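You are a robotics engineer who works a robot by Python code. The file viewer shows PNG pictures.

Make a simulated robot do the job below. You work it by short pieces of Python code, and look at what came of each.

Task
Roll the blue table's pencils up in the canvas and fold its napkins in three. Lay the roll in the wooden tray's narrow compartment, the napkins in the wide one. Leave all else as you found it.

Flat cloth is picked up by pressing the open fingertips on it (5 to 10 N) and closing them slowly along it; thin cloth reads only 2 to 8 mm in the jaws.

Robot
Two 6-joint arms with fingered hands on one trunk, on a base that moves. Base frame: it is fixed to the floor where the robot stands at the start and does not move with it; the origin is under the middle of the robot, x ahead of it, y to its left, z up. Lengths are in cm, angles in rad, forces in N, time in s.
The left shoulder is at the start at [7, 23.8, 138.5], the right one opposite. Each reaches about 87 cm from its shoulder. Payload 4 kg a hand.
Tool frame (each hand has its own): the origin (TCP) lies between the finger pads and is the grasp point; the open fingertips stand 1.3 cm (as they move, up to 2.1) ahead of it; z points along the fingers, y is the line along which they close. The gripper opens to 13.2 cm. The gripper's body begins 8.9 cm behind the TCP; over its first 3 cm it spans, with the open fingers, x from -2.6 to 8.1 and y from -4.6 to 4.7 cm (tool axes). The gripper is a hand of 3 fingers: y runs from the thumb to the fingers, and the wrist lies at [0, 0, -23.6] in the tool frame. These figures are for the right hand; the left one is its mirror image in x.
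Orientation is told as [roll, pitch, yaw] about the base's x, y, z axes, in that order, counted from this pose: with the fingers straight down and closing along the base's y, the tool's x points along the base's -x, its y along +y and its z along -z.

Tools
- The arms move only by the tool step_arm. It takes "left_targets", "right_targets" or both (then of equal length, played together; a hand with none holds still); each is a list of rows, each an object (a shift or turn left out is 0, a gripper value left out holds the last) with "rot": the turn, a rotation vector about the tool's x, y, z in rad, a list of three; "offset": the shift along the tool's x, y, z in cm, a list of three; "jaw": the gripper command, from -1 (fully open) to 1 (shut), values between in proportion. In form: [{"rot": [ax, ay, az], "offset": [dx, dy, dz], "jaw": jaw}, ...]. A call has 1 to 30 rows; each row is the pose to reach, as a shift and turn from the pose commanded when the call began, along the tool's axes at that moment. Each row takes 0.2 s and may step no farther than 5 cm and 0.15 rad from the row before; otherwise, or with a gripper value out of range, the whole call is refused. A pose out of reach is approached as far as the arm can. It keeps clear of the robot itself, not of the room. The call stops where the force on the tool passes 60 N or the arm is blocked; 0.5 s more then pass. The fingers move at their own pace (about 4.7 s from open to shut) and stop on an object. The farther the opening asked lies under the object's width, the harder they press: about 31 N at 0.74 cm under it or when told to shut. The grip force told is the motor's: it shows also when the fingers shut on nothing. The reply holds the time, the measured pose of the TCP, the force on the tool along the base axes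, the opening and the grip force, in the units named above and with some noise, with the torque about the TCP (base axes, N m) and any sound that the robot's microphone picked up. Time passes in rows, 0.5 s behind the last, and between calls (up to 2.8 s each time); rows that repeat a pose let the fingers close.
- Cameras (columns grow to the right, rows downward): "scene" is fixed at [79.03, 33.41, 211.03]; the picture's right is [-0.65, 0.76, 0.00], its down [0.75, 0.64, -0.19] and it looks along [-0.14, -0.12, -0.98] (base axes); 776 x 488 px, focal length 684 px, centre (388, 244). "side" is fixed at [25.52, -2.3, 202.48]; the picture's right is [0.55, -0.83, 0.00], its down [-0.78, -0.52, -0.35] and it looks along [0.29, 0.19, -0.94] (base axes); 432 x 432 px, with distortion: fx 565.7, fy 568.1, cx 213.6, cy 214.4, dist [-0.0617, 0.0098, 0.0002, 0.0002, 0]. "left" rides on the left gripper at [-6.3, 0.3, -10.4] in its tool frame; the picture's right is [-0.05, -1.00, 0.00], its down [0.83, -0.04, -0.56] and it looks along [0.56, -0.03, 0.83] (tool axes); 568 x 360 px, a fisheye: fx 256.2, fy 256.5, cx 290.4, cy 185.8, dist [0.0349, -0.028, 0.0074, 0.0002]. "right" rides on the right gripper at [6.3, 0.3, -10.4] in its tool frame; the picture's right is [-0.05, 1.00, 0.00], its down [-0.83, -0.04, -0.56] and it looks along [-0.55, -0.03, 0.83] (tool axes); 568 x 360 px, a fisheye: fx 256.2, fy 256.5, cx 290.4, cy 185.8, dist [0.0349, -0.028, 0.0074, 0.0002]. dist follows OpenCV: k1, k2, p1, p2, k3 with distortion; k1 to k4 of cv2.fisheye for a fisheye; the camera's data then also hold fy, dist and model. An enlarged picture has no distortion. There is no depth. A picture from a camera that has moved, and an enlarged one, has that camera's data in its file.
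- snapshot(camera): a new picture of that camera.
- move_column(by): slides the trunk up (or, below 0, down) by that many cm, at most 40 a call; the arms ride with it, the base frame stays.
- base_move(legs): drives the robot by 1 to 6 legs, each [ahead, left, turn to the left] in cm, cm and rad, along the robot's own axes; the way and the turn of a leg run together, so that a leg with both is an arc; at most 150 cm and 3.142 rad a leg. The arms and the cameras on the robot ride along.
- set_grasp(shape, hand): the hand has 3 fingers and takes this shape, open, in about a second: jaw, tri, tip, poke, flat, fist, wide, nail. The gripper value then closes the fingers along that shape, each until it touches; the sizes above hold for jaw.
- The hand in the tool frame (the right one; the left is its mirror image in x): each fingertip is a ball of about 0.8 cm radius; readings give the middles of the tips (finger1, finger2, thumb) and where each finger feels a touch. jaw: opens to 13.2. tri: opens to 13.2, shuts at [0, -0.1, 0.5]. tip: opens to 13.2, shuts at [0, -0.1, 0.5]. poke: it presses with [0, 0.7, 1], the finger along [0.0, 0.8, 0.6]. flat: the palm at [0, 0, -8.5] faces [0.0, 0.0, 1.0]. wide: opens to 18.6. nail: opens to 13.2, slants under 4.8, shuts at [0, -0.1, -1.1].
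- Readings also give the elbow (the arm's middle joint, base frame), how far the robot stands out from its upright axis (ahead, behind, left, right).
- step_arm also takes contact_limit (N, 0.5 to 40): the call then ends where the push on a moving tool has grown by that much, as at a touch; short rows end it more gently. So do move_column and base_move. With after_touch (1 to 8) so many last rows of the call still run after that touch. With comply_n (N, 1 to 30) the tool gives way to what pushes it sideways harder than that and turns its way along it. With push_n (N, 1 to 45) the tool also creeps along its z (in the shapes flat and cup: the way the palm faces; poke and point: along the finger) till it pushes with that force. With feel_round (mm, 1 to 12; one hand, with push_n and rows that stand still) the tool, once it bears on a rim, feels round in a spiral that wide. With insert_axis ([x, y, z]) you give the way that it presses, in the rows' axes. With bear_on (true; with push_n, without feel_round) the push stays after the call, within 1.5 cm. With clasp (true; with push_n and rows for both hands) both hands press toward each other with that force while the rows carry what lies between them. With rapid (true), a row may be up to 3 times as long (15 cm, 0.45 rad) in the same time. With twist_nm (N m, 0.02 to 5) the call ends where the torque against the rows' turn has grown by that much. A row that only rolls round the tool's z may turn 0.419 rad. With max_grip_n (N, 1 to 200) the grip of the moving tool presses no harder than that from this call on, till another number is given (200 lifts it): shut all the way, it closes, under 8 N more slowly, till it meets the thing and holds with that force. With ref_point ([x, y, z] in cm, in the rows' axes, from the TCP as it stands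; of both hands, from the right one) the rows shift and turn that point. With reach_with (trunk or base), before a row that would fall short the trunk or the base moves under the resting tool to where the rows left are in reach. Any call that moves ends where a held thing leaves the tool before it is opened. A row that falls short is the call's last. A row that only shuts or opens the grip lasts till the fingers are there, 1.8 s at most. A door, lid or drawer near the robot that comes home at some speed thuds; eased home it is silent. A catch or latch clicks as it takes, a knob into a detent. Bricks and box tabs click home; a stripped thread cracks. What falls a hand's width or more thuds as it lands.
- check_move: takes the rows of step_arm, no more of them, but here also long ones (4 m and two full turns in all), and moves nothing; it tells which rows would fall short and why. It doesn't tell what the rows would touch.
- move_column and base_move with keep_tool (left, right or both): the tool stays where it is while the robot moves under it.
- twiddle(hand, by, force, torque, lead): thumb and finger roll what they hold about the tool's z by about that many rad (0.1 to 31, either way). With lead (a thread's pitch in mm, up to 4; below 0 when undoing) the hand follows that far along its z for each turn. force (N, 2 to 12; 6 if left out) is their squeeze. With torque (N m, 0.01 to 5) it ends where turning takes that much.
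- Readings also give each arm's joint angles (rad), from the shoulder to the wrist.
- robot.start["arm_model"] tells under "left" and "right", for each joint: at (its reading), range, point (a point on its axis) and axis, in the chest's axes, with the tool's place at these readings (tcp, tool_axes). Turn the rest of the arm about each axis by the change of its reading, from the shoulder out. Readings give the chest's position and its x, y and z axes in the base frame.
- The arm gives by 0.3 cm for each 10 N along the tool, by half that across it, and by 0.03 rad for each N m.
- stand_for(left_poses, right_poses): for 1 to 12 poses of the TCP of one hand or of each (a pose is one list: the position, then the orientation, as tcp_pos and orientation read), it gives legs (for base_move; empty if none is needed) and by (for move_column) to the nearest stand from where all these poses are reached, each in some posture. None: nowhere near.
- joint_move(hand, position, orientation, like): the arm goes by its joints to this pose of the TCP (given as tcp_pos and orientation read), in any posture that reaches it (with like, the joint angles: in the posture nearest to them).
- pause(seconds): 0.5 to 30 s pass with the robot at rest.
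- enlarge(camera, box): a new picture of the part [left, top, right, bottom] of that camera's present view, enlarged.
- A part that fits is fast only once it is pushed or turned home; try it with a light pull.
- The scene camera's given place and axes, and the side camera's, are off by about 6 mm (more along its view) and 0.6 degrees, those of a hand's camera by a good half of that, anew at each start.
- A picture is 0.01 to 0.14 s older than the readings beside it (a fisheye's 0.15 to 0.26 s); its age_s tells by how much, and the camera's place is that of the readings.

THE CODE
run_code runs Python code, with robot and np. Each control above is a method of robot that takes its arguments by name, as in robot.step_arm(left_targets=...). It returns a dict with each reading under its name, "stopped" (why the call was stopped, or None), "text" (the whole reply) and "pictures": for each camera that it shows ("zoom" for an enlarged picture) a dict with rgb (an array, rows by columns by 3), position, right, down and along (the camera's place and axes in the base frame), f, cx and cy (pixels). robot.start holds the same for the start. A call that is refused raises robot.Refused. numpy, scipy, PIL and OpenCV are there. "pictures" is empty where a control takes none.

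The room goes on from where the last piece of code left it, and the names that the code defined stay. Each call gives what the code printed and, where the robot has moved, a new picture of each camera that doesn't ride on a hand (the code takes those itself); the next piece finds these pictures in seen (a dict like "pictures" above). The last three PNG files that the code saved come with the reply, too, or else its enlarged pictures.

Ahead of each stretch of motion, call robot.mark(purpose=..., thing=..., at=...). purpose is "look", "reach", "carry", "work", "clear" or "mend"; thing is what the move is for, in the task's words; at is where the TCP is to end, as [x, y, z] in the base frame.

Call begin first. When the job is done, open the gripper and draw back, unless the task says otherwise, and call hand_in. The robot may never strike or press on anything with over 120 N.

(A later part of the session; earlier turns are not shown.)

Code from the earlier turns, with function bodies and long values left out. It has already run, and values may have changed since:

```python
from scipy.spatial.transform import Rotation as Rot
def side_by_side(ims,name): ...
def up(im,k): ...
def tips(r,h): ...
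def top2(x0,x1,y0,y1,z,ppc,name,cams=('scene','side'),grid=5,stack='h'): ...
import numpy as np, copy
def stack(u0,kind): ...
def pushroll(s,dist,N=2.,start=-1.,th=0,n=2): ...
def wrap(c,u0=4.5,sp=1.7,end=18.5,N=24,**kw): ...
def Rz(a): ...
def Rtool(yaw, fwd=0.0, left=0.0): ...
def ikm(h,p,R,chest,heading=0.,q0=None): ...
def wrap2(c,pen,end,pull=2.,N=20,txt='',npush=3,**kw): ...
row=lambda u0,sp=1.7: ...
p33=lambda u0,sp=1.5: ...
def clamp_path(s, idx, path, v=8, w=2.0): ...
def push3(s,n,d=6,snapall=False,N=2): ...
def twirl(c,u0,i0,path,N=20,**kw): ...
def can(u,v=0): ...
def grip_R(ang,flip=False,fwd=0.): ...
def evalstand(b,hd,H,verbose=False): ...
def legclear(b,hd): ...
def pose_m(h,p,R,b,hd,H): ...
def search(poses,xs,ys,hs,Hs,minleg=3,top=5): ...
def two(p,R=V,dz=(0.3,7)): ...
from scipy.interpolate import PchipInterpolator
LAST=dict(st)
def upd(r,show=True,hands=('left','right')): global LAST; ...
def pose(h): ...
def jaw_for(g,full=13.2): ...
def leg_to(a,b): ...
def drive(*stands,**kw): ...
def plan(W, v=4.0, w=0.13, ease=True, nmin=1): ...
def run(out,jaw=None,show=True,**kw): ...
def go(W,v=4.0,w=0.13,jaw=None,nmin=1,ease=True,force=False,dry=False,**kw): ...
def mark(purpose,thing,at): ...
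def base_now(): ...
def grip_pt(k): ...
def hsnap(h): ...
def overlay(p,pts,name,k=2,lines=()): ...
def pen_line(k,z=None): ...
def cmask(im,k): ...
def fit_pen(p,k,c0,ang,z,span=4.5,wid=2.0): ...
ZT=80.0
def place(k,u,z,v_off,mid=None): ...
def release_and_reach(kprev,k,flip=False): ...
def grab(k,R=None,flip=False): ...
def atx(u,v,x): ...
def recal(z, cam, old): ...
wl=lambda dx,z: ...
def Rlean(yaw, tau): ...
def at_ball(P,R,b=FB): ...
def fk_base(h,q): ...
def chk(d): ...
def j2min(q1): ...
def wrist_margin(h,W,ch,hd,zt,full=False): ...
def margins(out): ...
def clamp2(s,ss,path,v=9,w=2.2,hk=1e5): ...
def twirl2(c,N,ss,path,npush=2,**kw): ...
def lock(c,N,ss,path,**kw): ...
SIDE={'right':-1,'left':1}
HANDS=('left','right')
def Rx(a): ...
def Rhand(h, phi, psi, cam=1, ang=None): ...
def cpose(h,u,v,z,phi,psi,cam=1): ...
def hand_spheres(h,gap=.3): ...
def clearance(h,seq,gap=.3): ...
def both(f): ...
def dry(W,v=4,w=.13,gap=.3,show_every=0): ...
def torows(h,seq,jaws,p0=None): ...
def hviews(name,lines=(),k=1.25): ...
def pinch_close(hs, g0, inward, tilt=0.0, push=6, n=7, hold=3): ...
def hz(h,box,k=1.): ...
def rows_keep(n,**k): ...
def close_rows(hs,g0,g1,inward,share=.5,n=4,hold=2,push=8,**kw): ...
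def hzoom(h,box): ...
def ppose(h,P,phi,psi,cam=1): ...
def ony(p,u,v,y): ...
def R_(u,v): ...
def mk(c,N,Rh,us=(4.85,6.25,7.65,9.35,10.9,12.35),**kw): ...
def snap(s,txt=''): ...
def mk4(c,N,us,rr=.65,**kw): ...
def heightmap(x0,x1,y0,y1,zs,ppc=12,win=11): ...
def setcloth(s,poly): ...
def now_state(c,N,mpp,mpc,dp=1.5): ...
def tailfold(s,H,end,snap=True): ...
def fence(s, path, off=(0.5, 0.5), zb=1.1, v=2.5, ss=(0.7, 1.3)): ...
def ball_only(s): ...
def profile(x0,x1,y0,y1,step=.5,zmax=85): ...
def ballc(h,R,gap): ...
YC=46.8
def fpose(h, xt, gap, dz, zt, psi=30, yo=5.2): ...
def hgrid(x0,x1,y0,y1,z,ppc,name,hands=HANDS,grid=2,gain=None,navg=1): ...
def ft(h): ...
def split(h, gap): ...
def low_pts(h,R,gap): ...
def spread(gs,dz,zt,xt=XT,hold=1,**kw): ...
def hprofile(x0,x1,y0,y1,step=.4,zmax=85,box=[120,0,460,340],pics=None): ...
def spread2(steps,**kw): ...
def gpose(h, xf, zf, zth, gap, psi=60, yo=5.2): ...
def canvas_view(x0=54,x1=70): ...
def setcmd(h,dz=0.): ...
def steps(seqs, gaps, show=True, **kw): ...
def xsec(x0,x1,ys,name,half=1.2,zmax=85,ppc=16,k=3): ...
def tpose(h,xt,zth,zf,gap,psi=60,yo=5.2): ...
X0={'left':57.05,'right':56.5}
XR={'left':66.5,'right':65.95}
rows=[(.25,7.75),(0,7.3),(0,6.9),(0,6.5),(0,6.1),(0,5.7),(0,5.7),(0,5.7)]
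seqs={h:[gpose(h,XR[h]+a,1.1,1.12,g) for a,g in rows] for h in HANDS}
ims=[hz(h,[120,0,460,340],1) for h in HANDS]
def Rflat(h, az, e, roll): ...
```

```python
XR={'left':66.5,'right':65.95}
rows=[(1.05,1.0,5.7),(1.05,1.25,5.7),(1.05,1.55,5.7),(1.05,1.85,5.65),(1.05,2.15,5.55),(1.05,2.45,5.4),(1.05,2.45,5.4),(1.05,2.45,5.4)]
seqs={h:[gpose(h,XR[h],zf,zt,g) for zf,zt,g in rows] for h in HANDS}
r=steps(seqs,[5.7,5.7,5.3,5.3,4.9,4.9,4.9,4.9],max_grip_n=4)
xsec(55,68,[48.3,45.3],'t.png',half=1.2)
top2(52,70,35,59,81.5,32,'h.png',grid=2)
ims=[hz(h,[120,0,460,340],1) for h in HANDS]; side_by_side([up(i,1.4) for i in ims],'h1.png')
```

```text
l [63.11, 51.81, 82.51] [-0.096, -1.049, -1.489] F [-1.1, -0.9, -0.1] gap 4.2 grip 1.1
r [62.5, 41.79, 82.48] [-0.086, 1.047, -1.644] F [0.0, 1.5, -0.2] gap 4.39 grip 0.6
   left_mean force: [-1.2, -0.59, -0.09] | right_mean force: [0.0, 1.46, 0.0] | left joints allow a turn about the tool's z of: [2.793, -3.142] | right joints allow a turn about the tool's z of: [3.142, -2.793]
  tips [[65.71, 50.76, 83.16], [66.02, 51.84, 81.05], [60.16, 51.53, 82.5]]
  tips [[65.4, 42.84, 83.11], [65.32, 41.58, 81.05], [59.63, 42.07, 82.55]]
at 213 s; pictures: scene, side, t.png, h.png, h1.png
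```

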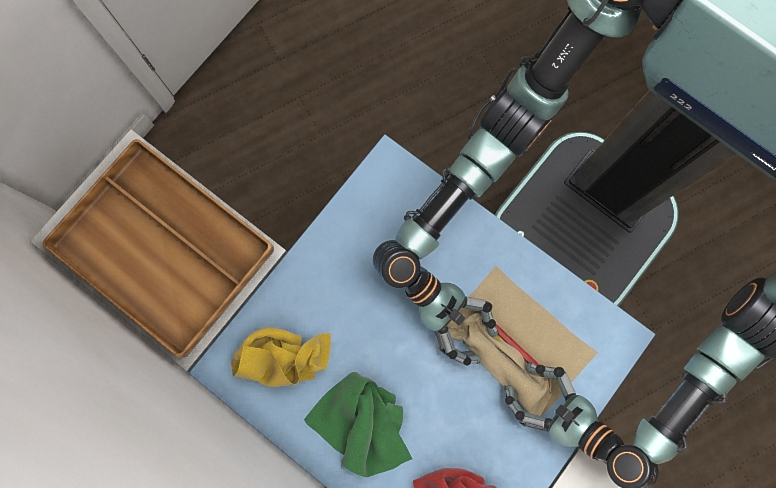

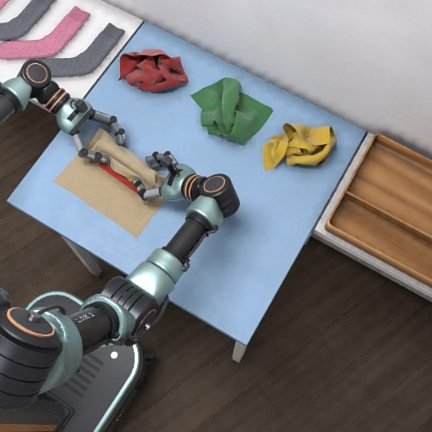

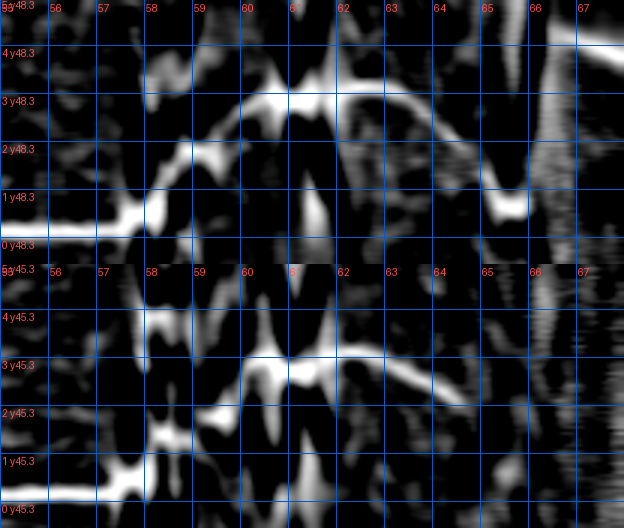

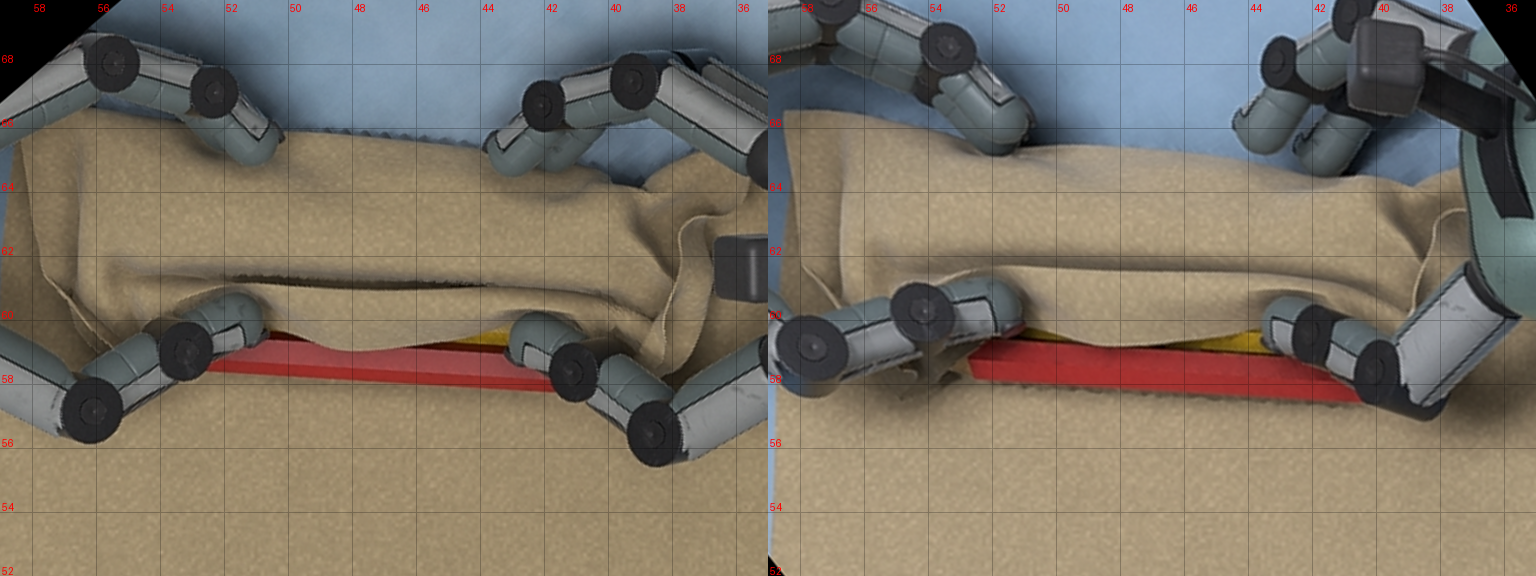

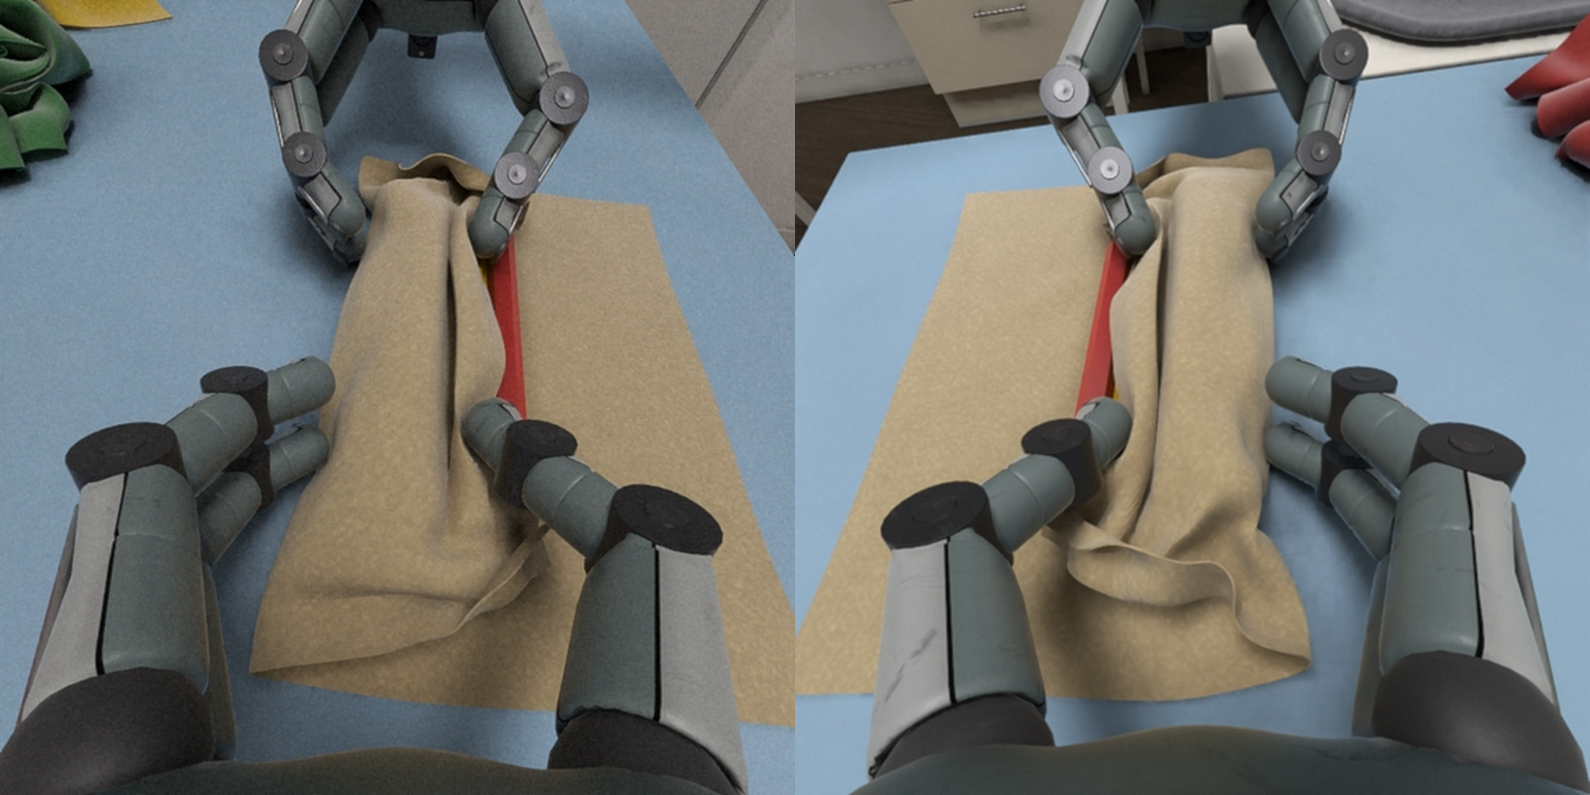

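```python
from scipy.optimize import fsolve
def tf_pose(h,T,Fi,psi=60,yt=4.7):
    # thumb ball centre at T=(x,z), outer finger ball centre at Fi=(x,z); returns pose and gap
    def Rof(th): return Rot.from_rotvec([0,-th,0]).as_matrix()@Rhand(h,90,psi,1,ang=0)
    i=2 if h=='right' else 1
    def f(v):
        B=ballc(h,Rof(v[0]),v[1]); d=B[i]-B[0]; return [d[0]-(Fi[0]-T[0]),d[2]-(Fi[1]-T[1])]
    th,g=fsolve(f,[.1,Fi[0]-T[0]-1.6]); R=Rof(th); B=ballc(h,R,g)
    return (np.array([T[0],YC+SIDE[h]*yt,ZT+T[1]])-B[0],R),g
def dense(keys,step=.5,gstep=.45):
    # keys: rows of (xt,zt,xf,zf); returns evenly paced rows
    K=np.array(keys,float); d=[max(np.hypot(*(b-a)[:2])/step,np.hypot(*(b-a)[2:])/step,abs(np.hypot(*(b[2:]-b[:2]))-np.hypot(*(a[2:]-a[:2])))/gstep,1e-3) for a,b in zip(K[:-1],K[1:])]
    t=np.r_[0,np.cumsum(d)]; n=int(np.ceil(t[-1])); return PchipInterpolator(t,K)(np.linspace(0,t[-1],n+1)[1:])
def knead(keys,dx,hold=1,goff=0.,dry=False,step=.6,**kw):
    rows=dense(keys,step); rows=list(rows)+[rows[-1]]*hold; seqs={}; gaps={}
    for h in HANDS:
        a=[tf_pose(h,(q[0]+dx[h],q[1]),(q[2]+dx[h],q[3])) for q in rows]; seqs[h]=[b[0] for b in a]; gaps[h]=[b[1]+goff for b in a]
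    if dry:
        print(len(rows),np.round(gaps['left'],1),margins(seqs)); print('max turn',max(Rot.from_matrix(b[1]@a[1].T).magnitude() for a,b in zip([pose('left')]+seqs['left'][:-1],seqs['left'])))
        print(clearance('left',seqs['left'],3)[:,0].round(1)); return
    return steps(seqs,gaps,**kw)
DX={'left':.27,'right':-.27}
keys=[(59.9,2.52,65.7,1.05),(59.9,2.52,65.9,2.0),(59.9,2.52,65.5,3.2),(59.9,2.55,64.4,4.0),(59.9,2.55,63.4,3.9),(59.9,2.55,63.1,3.3),(59.9,2.52,63.9,2.8),(59.9,2.5,64.7,2.45),(59.9,2.5,65.6,1.9),(59.9,2.5,66.5,1.35),(59.9,2.5,67.3,1.15)]
knead(keys,DX,dry=True,step=.55)
```

```text
21 [4.3 4.3 4.1 3.9 3.7 3.3 2.8 2.3 1.9 1.5 1.7 2.2 2.7 3.1 3.6 4.  4.5 4.9 5.4 5.8 5.8] {'left': (0.18, 13, 0.02, [0.48, 0.02, 0.0, 0.85, 1.07, -1.5, -0.19]), 'right': (0.21, 14, 0.01, [0.41, 0.05, 0.0, 0.96, 1.09, -1.5, -0.14])}
max turn 0.12732659631008725
[0.7 1.2 1.7 1.8 1.8 1.8 1.7 1.5 1.3 1.3 1.4 1.5 1.6 1.5 1.2 1.  0.7 0.5 0.4 0.4 0.4]
at 213 s; pictures: none, as the robot has not moved
```

```python
for h in HANDS: setcmd(h)
mark('work','canvas flap: stroke its slack back to the fold',tf_pose('right',(59.6,2.5),(67,1.15))[0][0])
r=knead(keys,DX,step=.55,max_grip_n=200)
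xsec(55,69,[48.3,45.3],'t.png',half=1.2)
top2(52,70,35,59,81.5,32,'h.png',grid=2)
ims=[hz(h,[120,0,460,340],1) for h in HANDS]; side_by_side([up(i,1.4) for i in ims],'h1.png')
```

```text
l [64.03, 51.89, 82.54] [-0.066, -1.052, -1.511] F [-1.4, -0.3, 0.0] gap 5.78 grip 0.0
r [63.45, 41.78, 82.52] [-0.073, 1.047, -1.637] F [-0.1, 0.6, -0.2] gap 5.76 grip 0.1
   left joints allow a turn about the tool's z of: [2.793, -3.142] | right joints allow a turn about the tool's z of: [3.142, -2.793]
  tips [[67.72, 50.88, 83.24], [67.54, 51.97, 81.12], [60.31, 51.49, 82.53]]
  tips [[67.19, 42.86, 83.03], [67.1, 41.63, 81.1], [59.69, 42.12, 82.51]]
at 217 s; pictures: scene, side, t.png, h.png, h1.png
```

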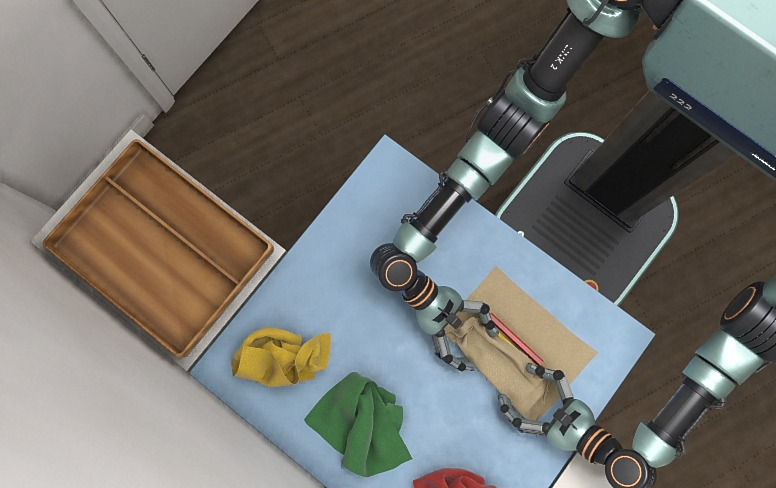

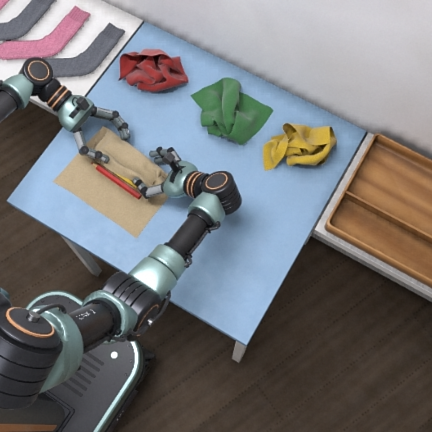

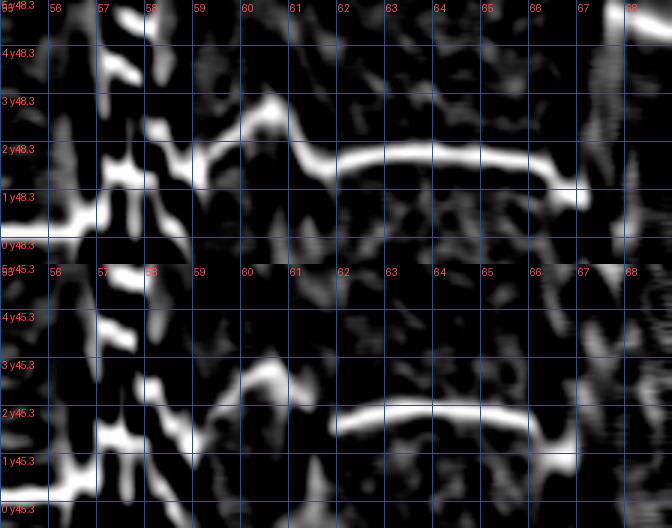

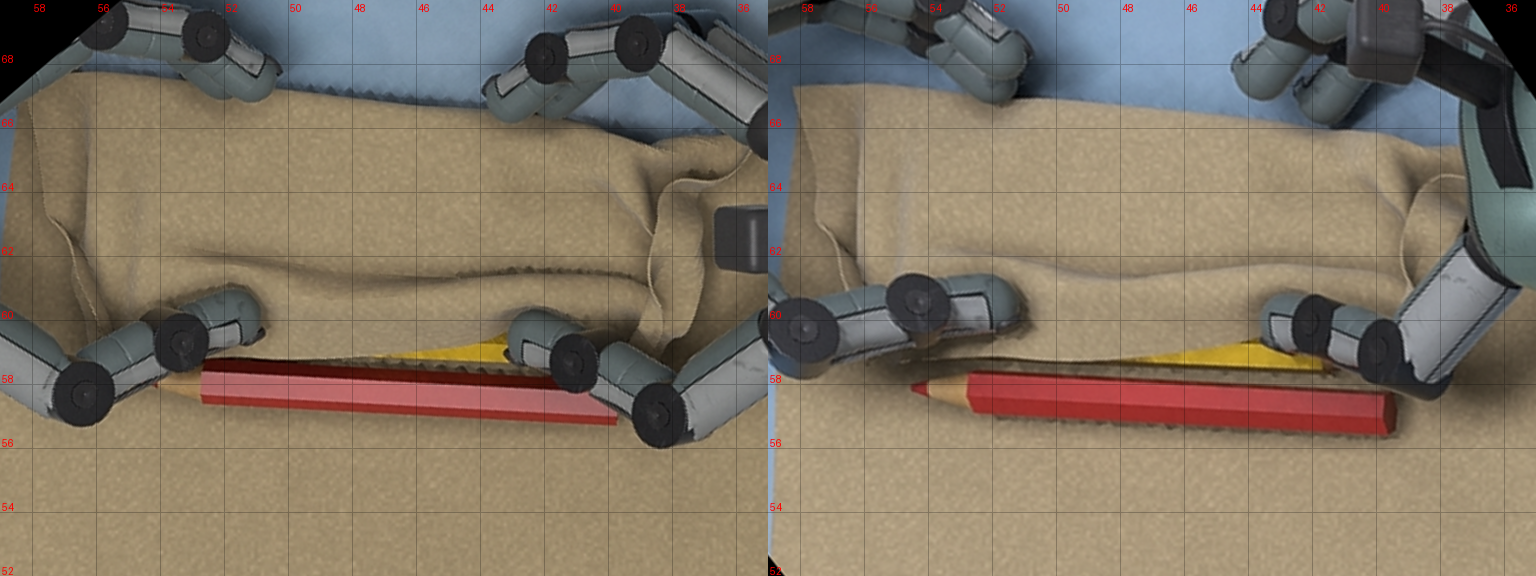

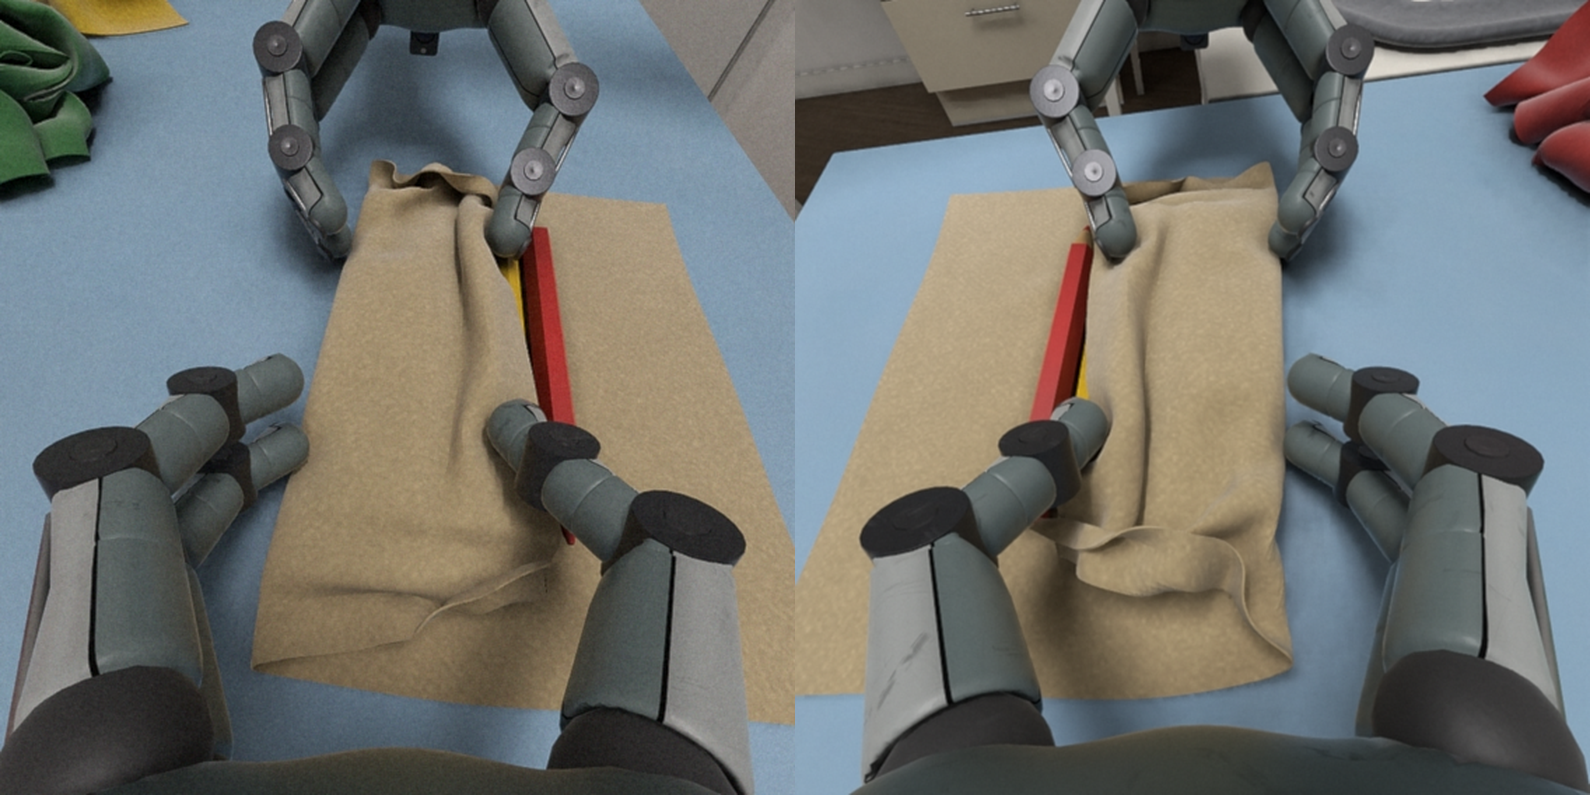

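```python
def tf_pose(h,T,Fi,psi=60,yt=4.7):
    def Rof(th): return Rot.from_rotvec([0,-th,0]).as_matrix()@Rhand(h,90,psi,1,ang=0)
    i=2 if h=='right' else 1
    def f(v):
        B=ballc(h,Rof(v[0]),v[1]); d=B[i]-B[0]; return [d[0]-(Fi[0]-T[0]),d[2]-(Fi[1]-T[1])]
    th,g=fsolve(f,[.1,Fi[0]-T[0]-1.6]); R=Rof(th); B=ballc(h,R,g)
    return (np.array([T[0],YC+SIDE[h]*yt,ZT+T[1]])-B[0],R),g
setcmd('left'); setcmd('right')
K=[((60.0,3.3),(67.3,2.6),60,4.7),((59.6,3.7),(66.3,3.6),58,3.6),((59.3,3.7),(65.0,3.8),56,2.0),((59.2,3.6),(63.6,3.7),55,.9),((59.2,3.5),(62.7,3.5),55,.6)]
a=[tf_pose('left',*k) for k in K]; print([round(b[1],2) for b in a])
W={'left':[b[0] for b in a]}
out=dry(W,v=1.2,gap=3)
```

```text
[np.float64(5.6), np.float64(4.97), np.float64(3.96), np.float64(2.63), np.float64(1.7)]
rows 7 knots [1 3 4 5 6] {'left': (0.06, 6, 0.02, [0.17, -0.1, 0.0, 1.38, 0.89, -1.39, -0.26])}
left table clearance at knots [2.  2.8 2.9 2.7 2.4] min 1.0 wall 29.0
['every row is in reach']
at 217 s; pictures: scene, side
```

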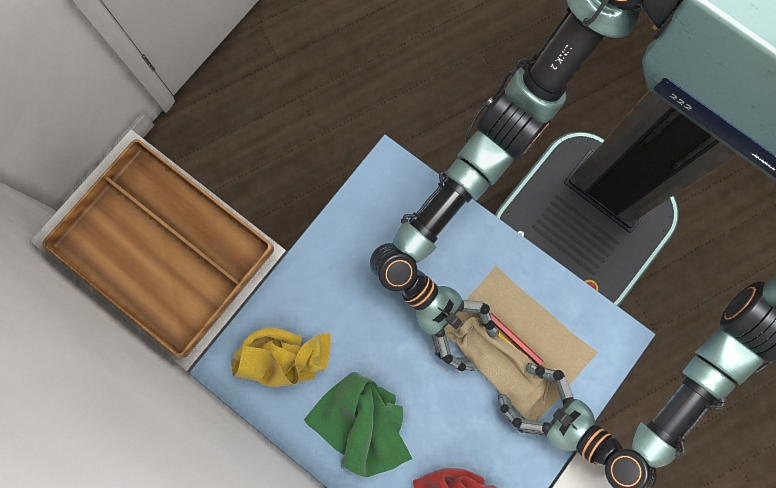

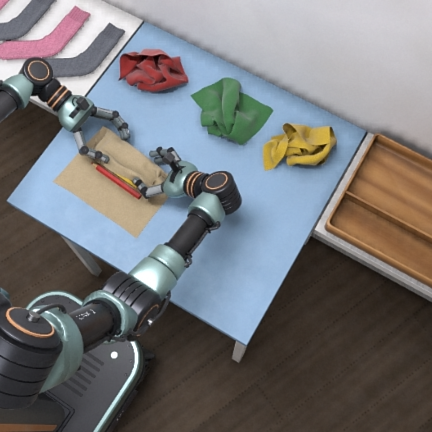

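```python
mark('reach','canvas flap',tf_pose('left',(59.3,2.3),(62.4,2.3),55,.6)[0][0])
r=go(W,v=1.15,nmin=8,jaw=lambda n,kn:[jaw_for(g) for g in np.linspace(5.3,1.7,n)])
print(tips(r,'left').round(2))
xsec(55,69,[45.0],'t.png',half=.8)
top2(52,70,35,59,81.7,32,'h.png',grid=2)
ims=[hz(h,[120,0,460,340],1) for h in HANDS]; side_by_side([up(i,1.4) for i in ims],'h1.png')
```

```text
STOPPED: stopped in row 3 (left hand): the held thing left the tool; the commanded pose is now the measured one
l [63.0, 51.3, 84.18] [0.195, -1.014, -1.737] F [-1.1, -0.2, -0.1] gap 3.65 grip 0.0
   left joints allow a turn about the tool's z of: [2.793, -3.142] | stopped in row 3 (left hand): the held thing left the tool; the commanded pose is now the measured one
[[65.26 50.33 85.27]
 [65.45 51.58 83.19]
 [60.63 51.05 83.78]]
at 218 s; pictures: scene, side, t.png, h.png, h1.png
```

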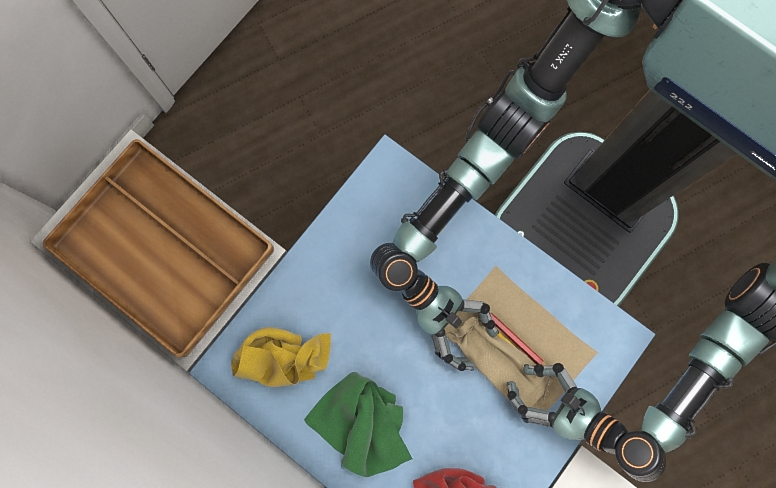

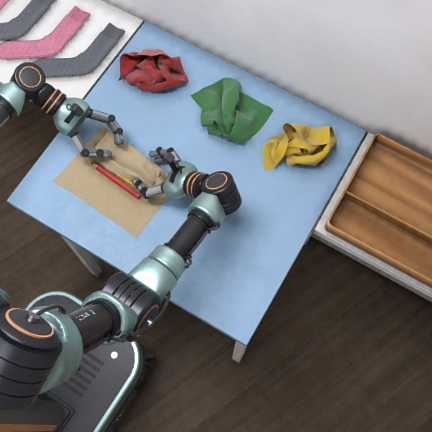

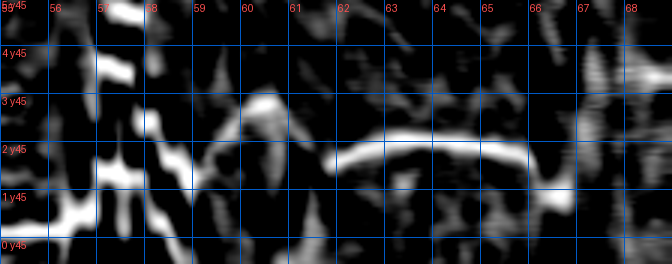

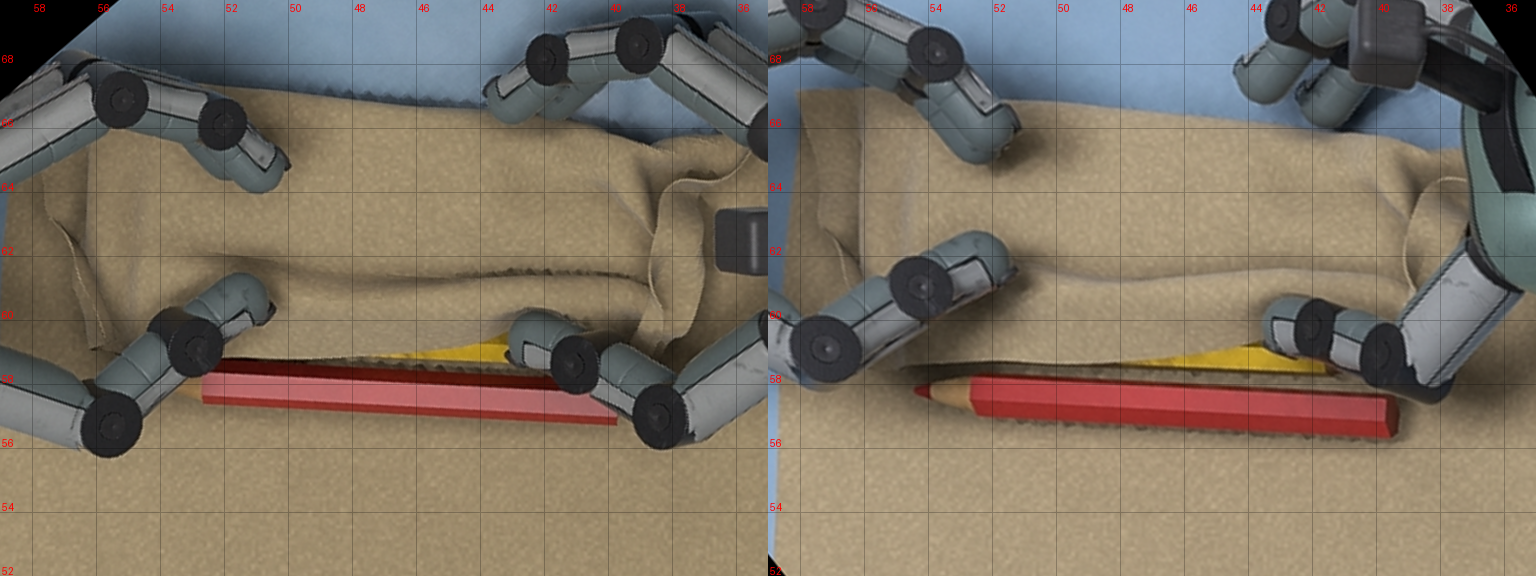

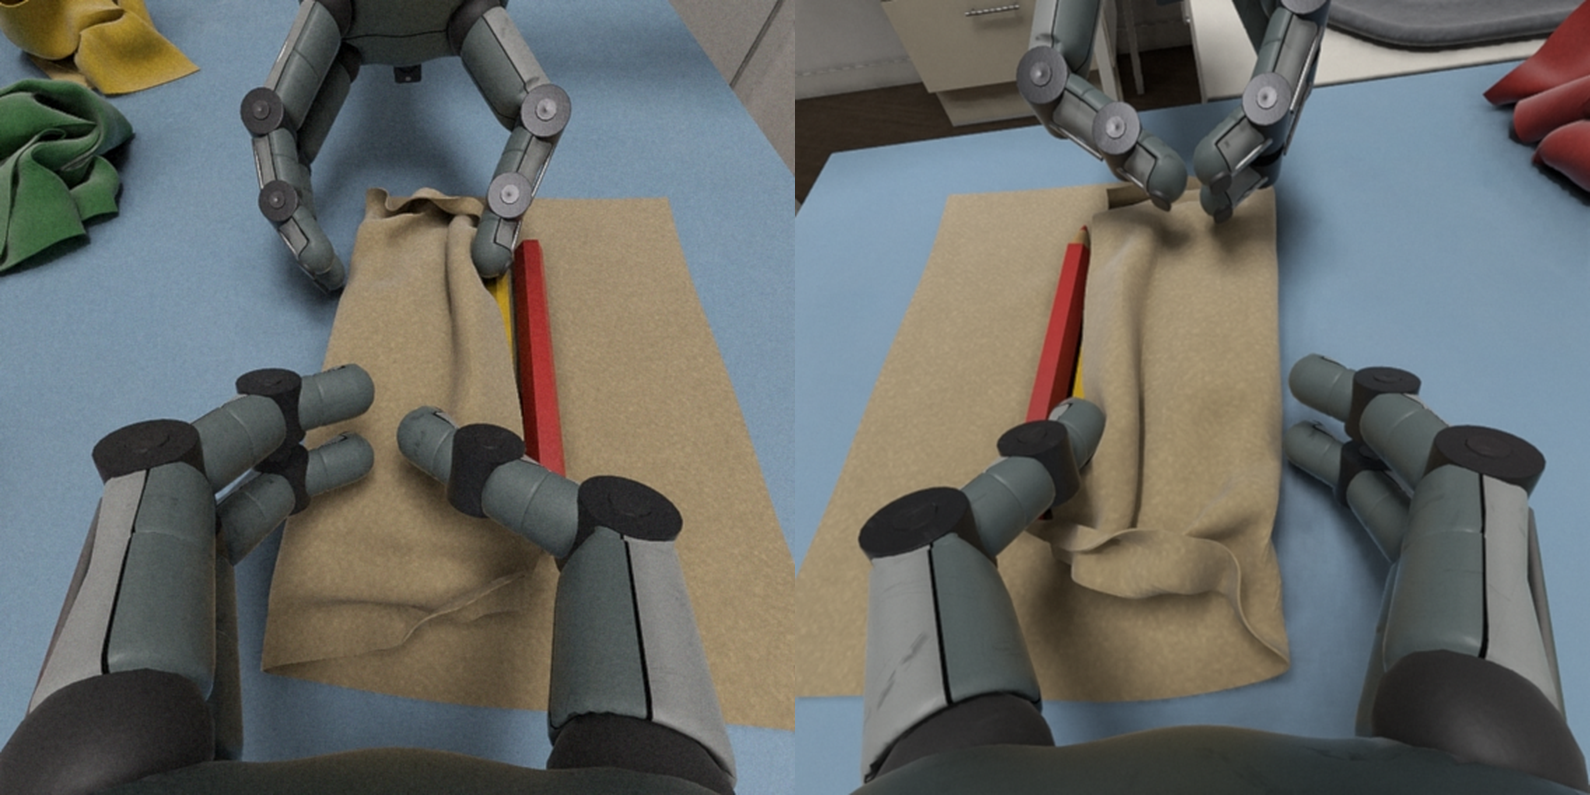

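```python
K=[((59.5,3.8),(62.9,3.8),56,2.4),((59.15,3.3),(62.55,3.3),55,.7),((59.15,2.3),(62.55,2.3),55,.6)]
a=[tf_pose('left',*k) for k in K]; print([round(b[1],2) for b in a])
r=go({'left':[b[0] for b in a]},v=[1.2,1.1,.6],jaw=jaw_for(a[-1][1]))
print(tips(r,'left').round(2))
ims=[hz(h,[150,20,430,300],1) for h in HANDS]; side_by_side([up(i,1.4) for i in ims],'h1.png')
```

```text
[np.float64(1.59), np.float64(1.59), np.float64(1.59)]
l [60.7, 47.74, 83.12] [0.508, -0.897, -1.981] F [-1.3, -0.4, 1.8] gap 1.61 grip 0.0
   left_touch: [-, -, [0.39, -1.83, 1.32]] | left joints allow a turn about the tool's z of: [2.618, -3.316]
[[62.01 46.61 84.28]
 [62.64 47.98 82.41]
 [59.3  47.41 82.41]]
at 220 s; pictures: scene, side, h1.png
```

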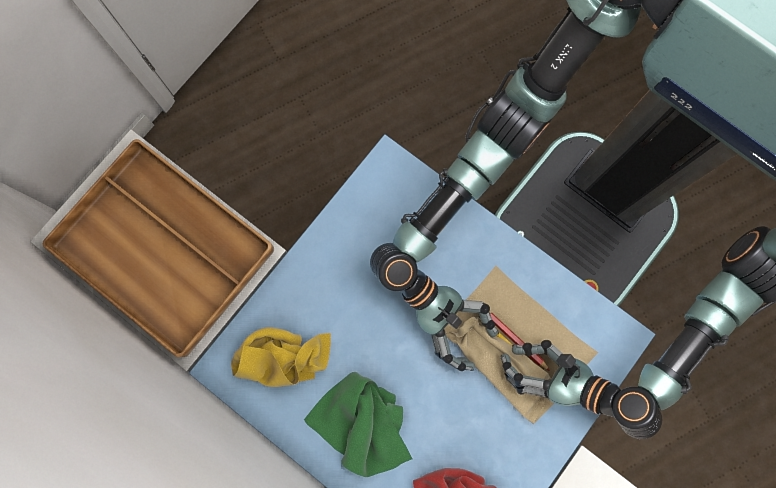

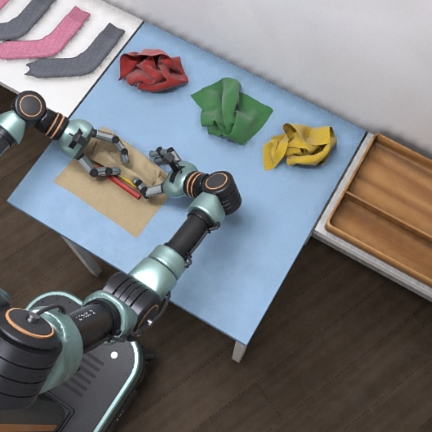

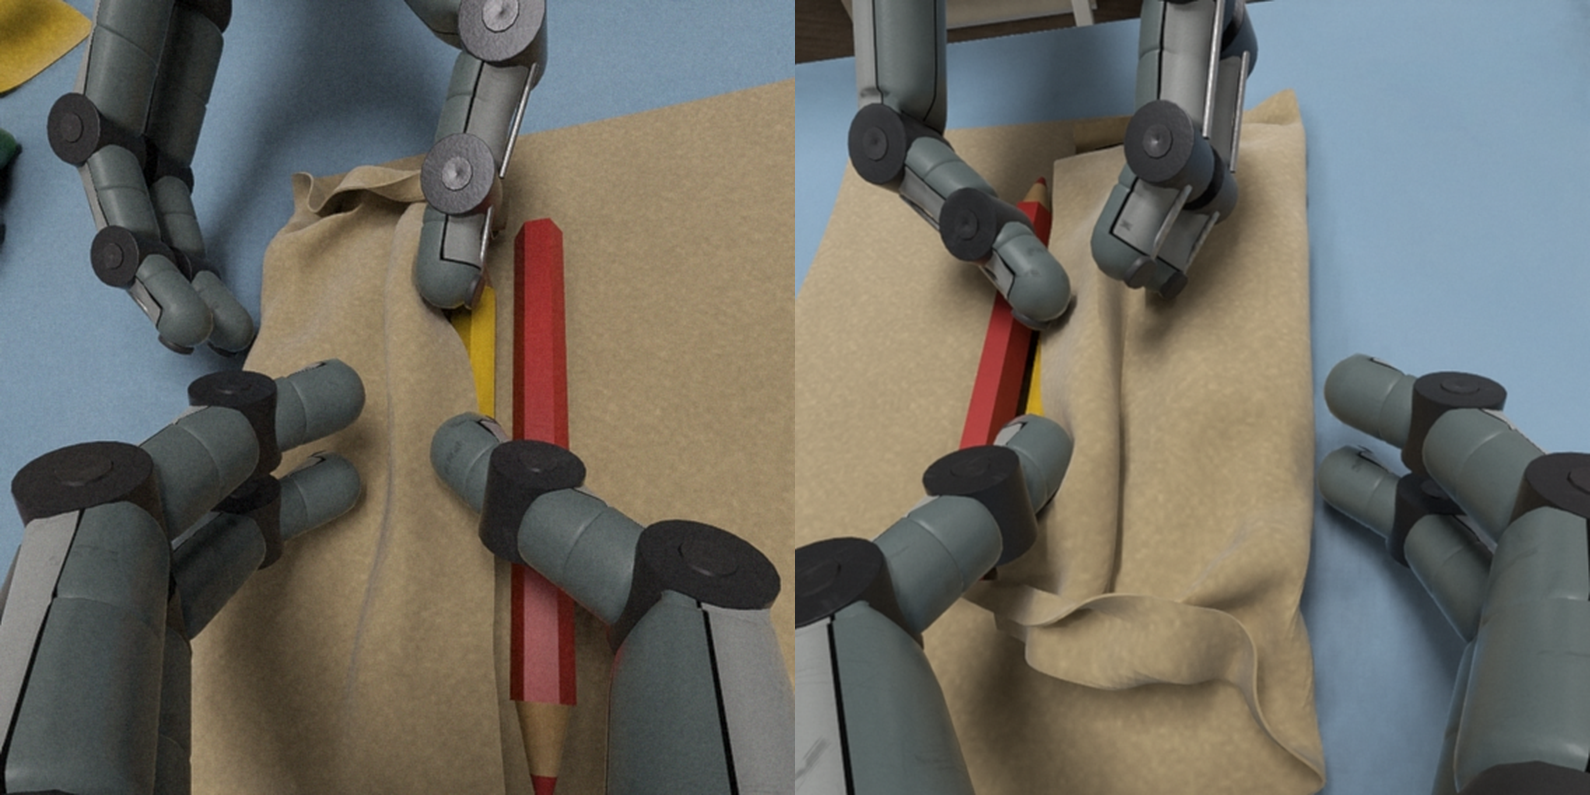

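```python
def Rside(h,psi,th): return Rot.from_rotvec([0,-np.radians(th),0]).as_matrix()@Rhand(h,90,psi,1,ang=0)
def ball_pose(h,i,P,R,gap): return np.array(P,float)-ballc(h,R,gap)[i],R
setcmd('left',-.04)
p,R=pose('left'); print(np.degrees(np.arctan2(R[2,1],R[0,1])))
seq=[ball_pose('left',1,(x,47.98,ZT+z),Rside('left',55,th),g) for x,z,th,g in((62.4,2.35,22,1.2),(62.15,2.33,26,.8),(61.9,2.33,30,.4),(61.7,2.33,33,0),(61.6,2.33,33,0),(61.6,2.33,33,0),(61.6,2.33,33,0))]
print([np.round(s[0]+ballc('left',s[1],g)[0],2) for s,g in zip(seq,(1.2,.8,.4,0))])
r=steps({'left':seq},[1.2,.8,.4,0,0,0,0])
print(LAST['left_fingertips'])
ims=[hz(h,[150,20,430,300],1) for h in HANDS]; side_by_side([up(i,1.4) for i in ims],'h1.png')
```

```text
17.66866269330571
[array([59.37, 47.36, 82.24]), array([59.5 , 47.36, 82.18]), array([59.61, 47.36, 82.2 ]), array([59.76, 47.36, 82.29])]
l [60.23, 47.73, 82.95] [0.848, -0.757, -2.234] F [-1.5, 0.0, 0.7] gap 0.04 grip 14.3
   left_mean force: [-1.57, -0.07, 0.29] | right_mean force: [-0.07, 0.96, 0.01] | left joints allow a turn about the tool's z of: [2.443, -3.491]
  tips [[60.0, 46.76, 83.79], [61.08, 48.2, 82.1], [60.1, 47.79, 82.93]]
[[-1.24, 0.27, 0.32], [1.23, 0.25, 0.29], [-0.01, -0.12, -0.08]]
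at 222 s; pictures: scene, side, h1.png
```

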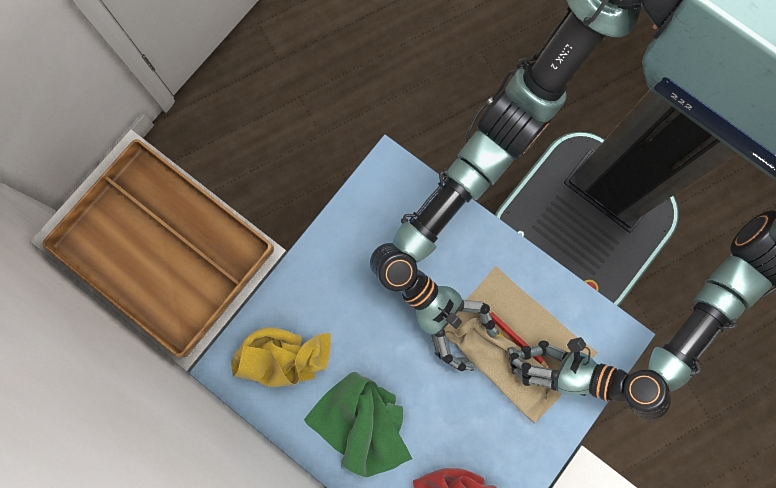

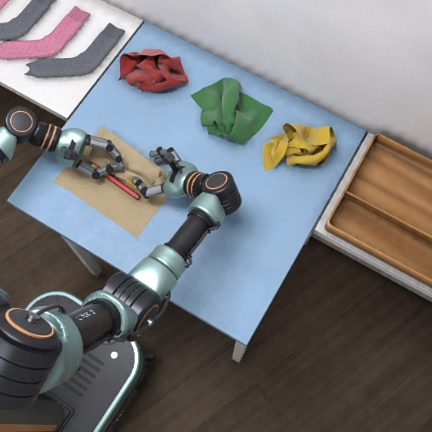

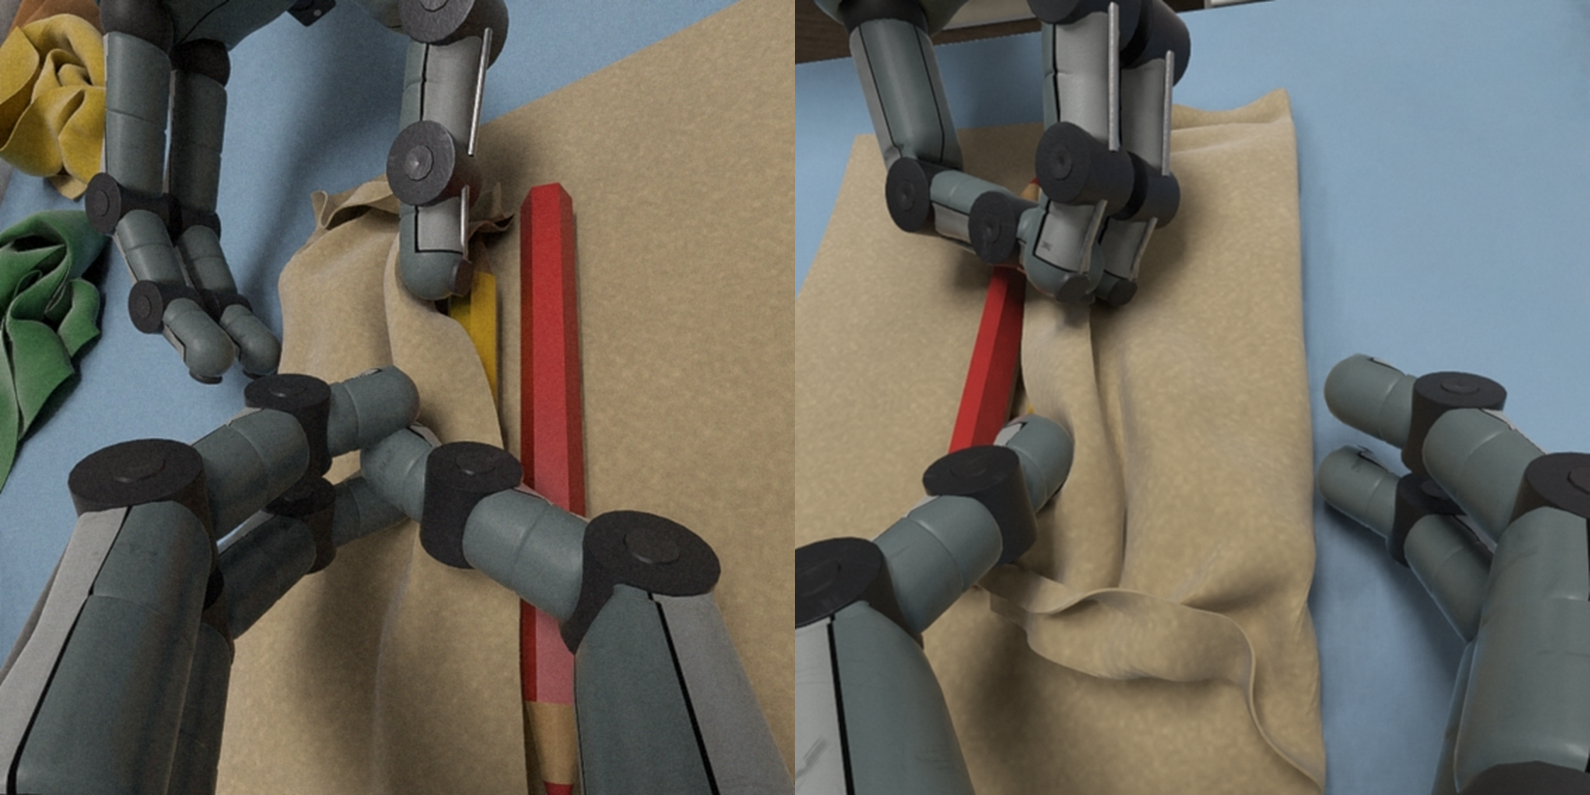

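```python
setcmd('left'); setcmd('right')
pL,RL=pose('left')
KR=[((59.3,3.3),(66.75,2.6),60,4.7),((57.8,4.2),(65.2,4.6),60,4.7),((53.5,3.6),(60.9,4.9),62,4.6),((49.2,2.6),(56.7,3.6),64,3.0),((48.0,1.8),(55.5,1.9),65,.7),((48.1,1.35),(55.55,1.08),65,.15)]
a=[tf_pose('right',*k) for k in KR]; print([round(b[1],2) for b in a])
W={'right':[b[0] for b in a],'left':[(pL,RL),(pL,RL),(pL+[0,0,.1],RL),(pL+[.7,0,1.0],RL),(pL+[1.7,0,1.9],RL),(pL+[2,0,2.1],RL)]}
out=dry(W,v=[1.3,2.2,3,3,2.2,1],gap=5.8)
def hand_gap(out,gaps):
    d=[]
    for (p,R),(q,Q) in zip(out['left'],out['right']):
        A=hand_spheres('left',gaps['left']);B=hand_spheres('right',gaps['right']); P=p+A[:,:3]@R.T; S=q+B[:,:3]@Q.T
        d.append((np.linalg.norm(P[:,None]-S[None],axis=2)-A[:,3][:,None]-B[:,3][None]).min())
    return np.round(d,1)
print(hand_gap(out,{'left':0,'right':5.8}))
```

```text
[np.float64(5.75), np.float64(5.68), np.float64(5.78), np.float64(5.83), np.float64(5.77), np.float64(5.72)]
rows 9 knots [1 2 4 6 7 8] {'right': (0.12, 8, 0.02, [-0.03, -0.04, 0.0, 1.45, 1.11, -1.44, -0.23]), 'left': (0.06, 6, 0.01, [0.11, -0.1, 0.0, 1.43, 0.95, -1.25, -0.52])}
right table clearance at knots [2.6 3.3 2.5 1.2 0.6 0.2] min 0.23 wall 30.9
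left table clearance at knots [-0.1 -0.1  0.2  1.5  1.9  2. ] min -0.13 wall 32.8
['every row is in reach'] 
[3.  3.  3.7 3.2 2.8 3.6 3.4 2.8 2.8]
at 223 s; pictures: scene, side
```

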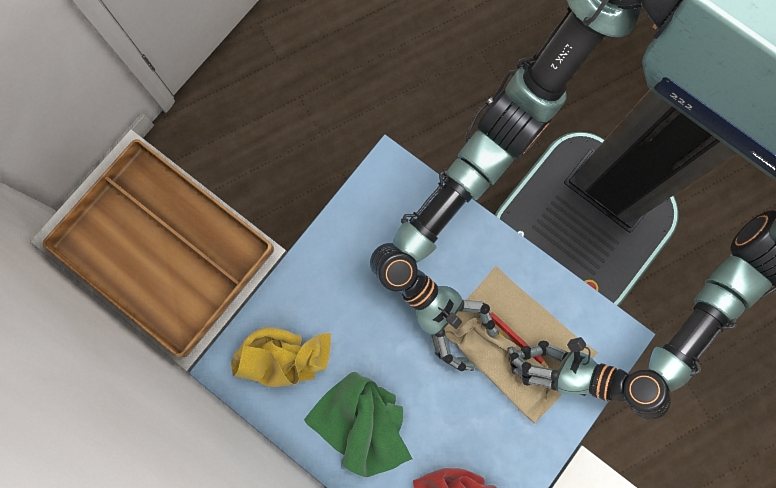

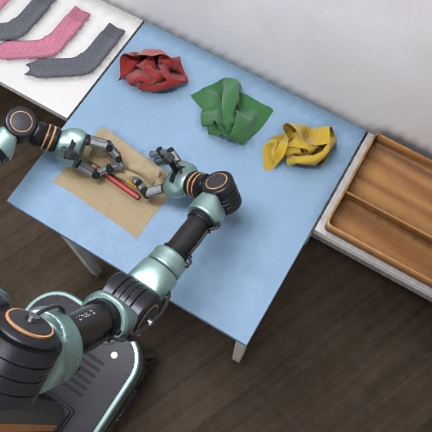

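```python
mark('reach','red pencil (as a stop in front of the row)',W['right'][-1][0])
r=go(W,v=[1.3,2.2,3,3,2.2,1])
for h in HANDS: print(tips(r,h).round(2).tolist())
print(LAST['left_fingertips'])
top2(50,72,35,59,81.2,32,'h.png',grid=2)
ims=[hz(h,[120,0,460,340],1) for h in HANDS]; side_by_side([up(i,1.4) for i in ims],'h1.png')
```

```text
STOPPED: stopped in row 8 (left hand): the held thing left the tool; the commanded pose is now the measured one
r [51.79, 45.29, 82.8] [0.428, 1.091, -1.189] F [-0.5, 1.0, -0.4] gap 5.78 grip 0.0
l [61.73, 47.77, 84.62] [0.847, -0.759, -2.232] F [-1.6, -0.3, -0.3] gap 0.0 grip 17.4
   left joints allow a turn about the tool's z of: [2.443, -3.491] | right joints allow a turn about the tool's z of: [3.142, -2.618] | stopped in row 8 (left hand): the held thing left the tool; the commanded pose is now the measured one
[[61.52, 46.79, 85.34], [62.37, 48.16, 83.72], [61.77, 47.66, 84.52]]
[[55.3, 46.31, 84.23], [55.67, 45.24, 82.23], [48.12, 45.64, 81.96]]
[[-1.15, 0.21, 0.39], [1.13, 0.05, 0.31], [0.02, -0.02, 0.15]]
at 225 s; pictures: scene, side, h.png, h1.png
```

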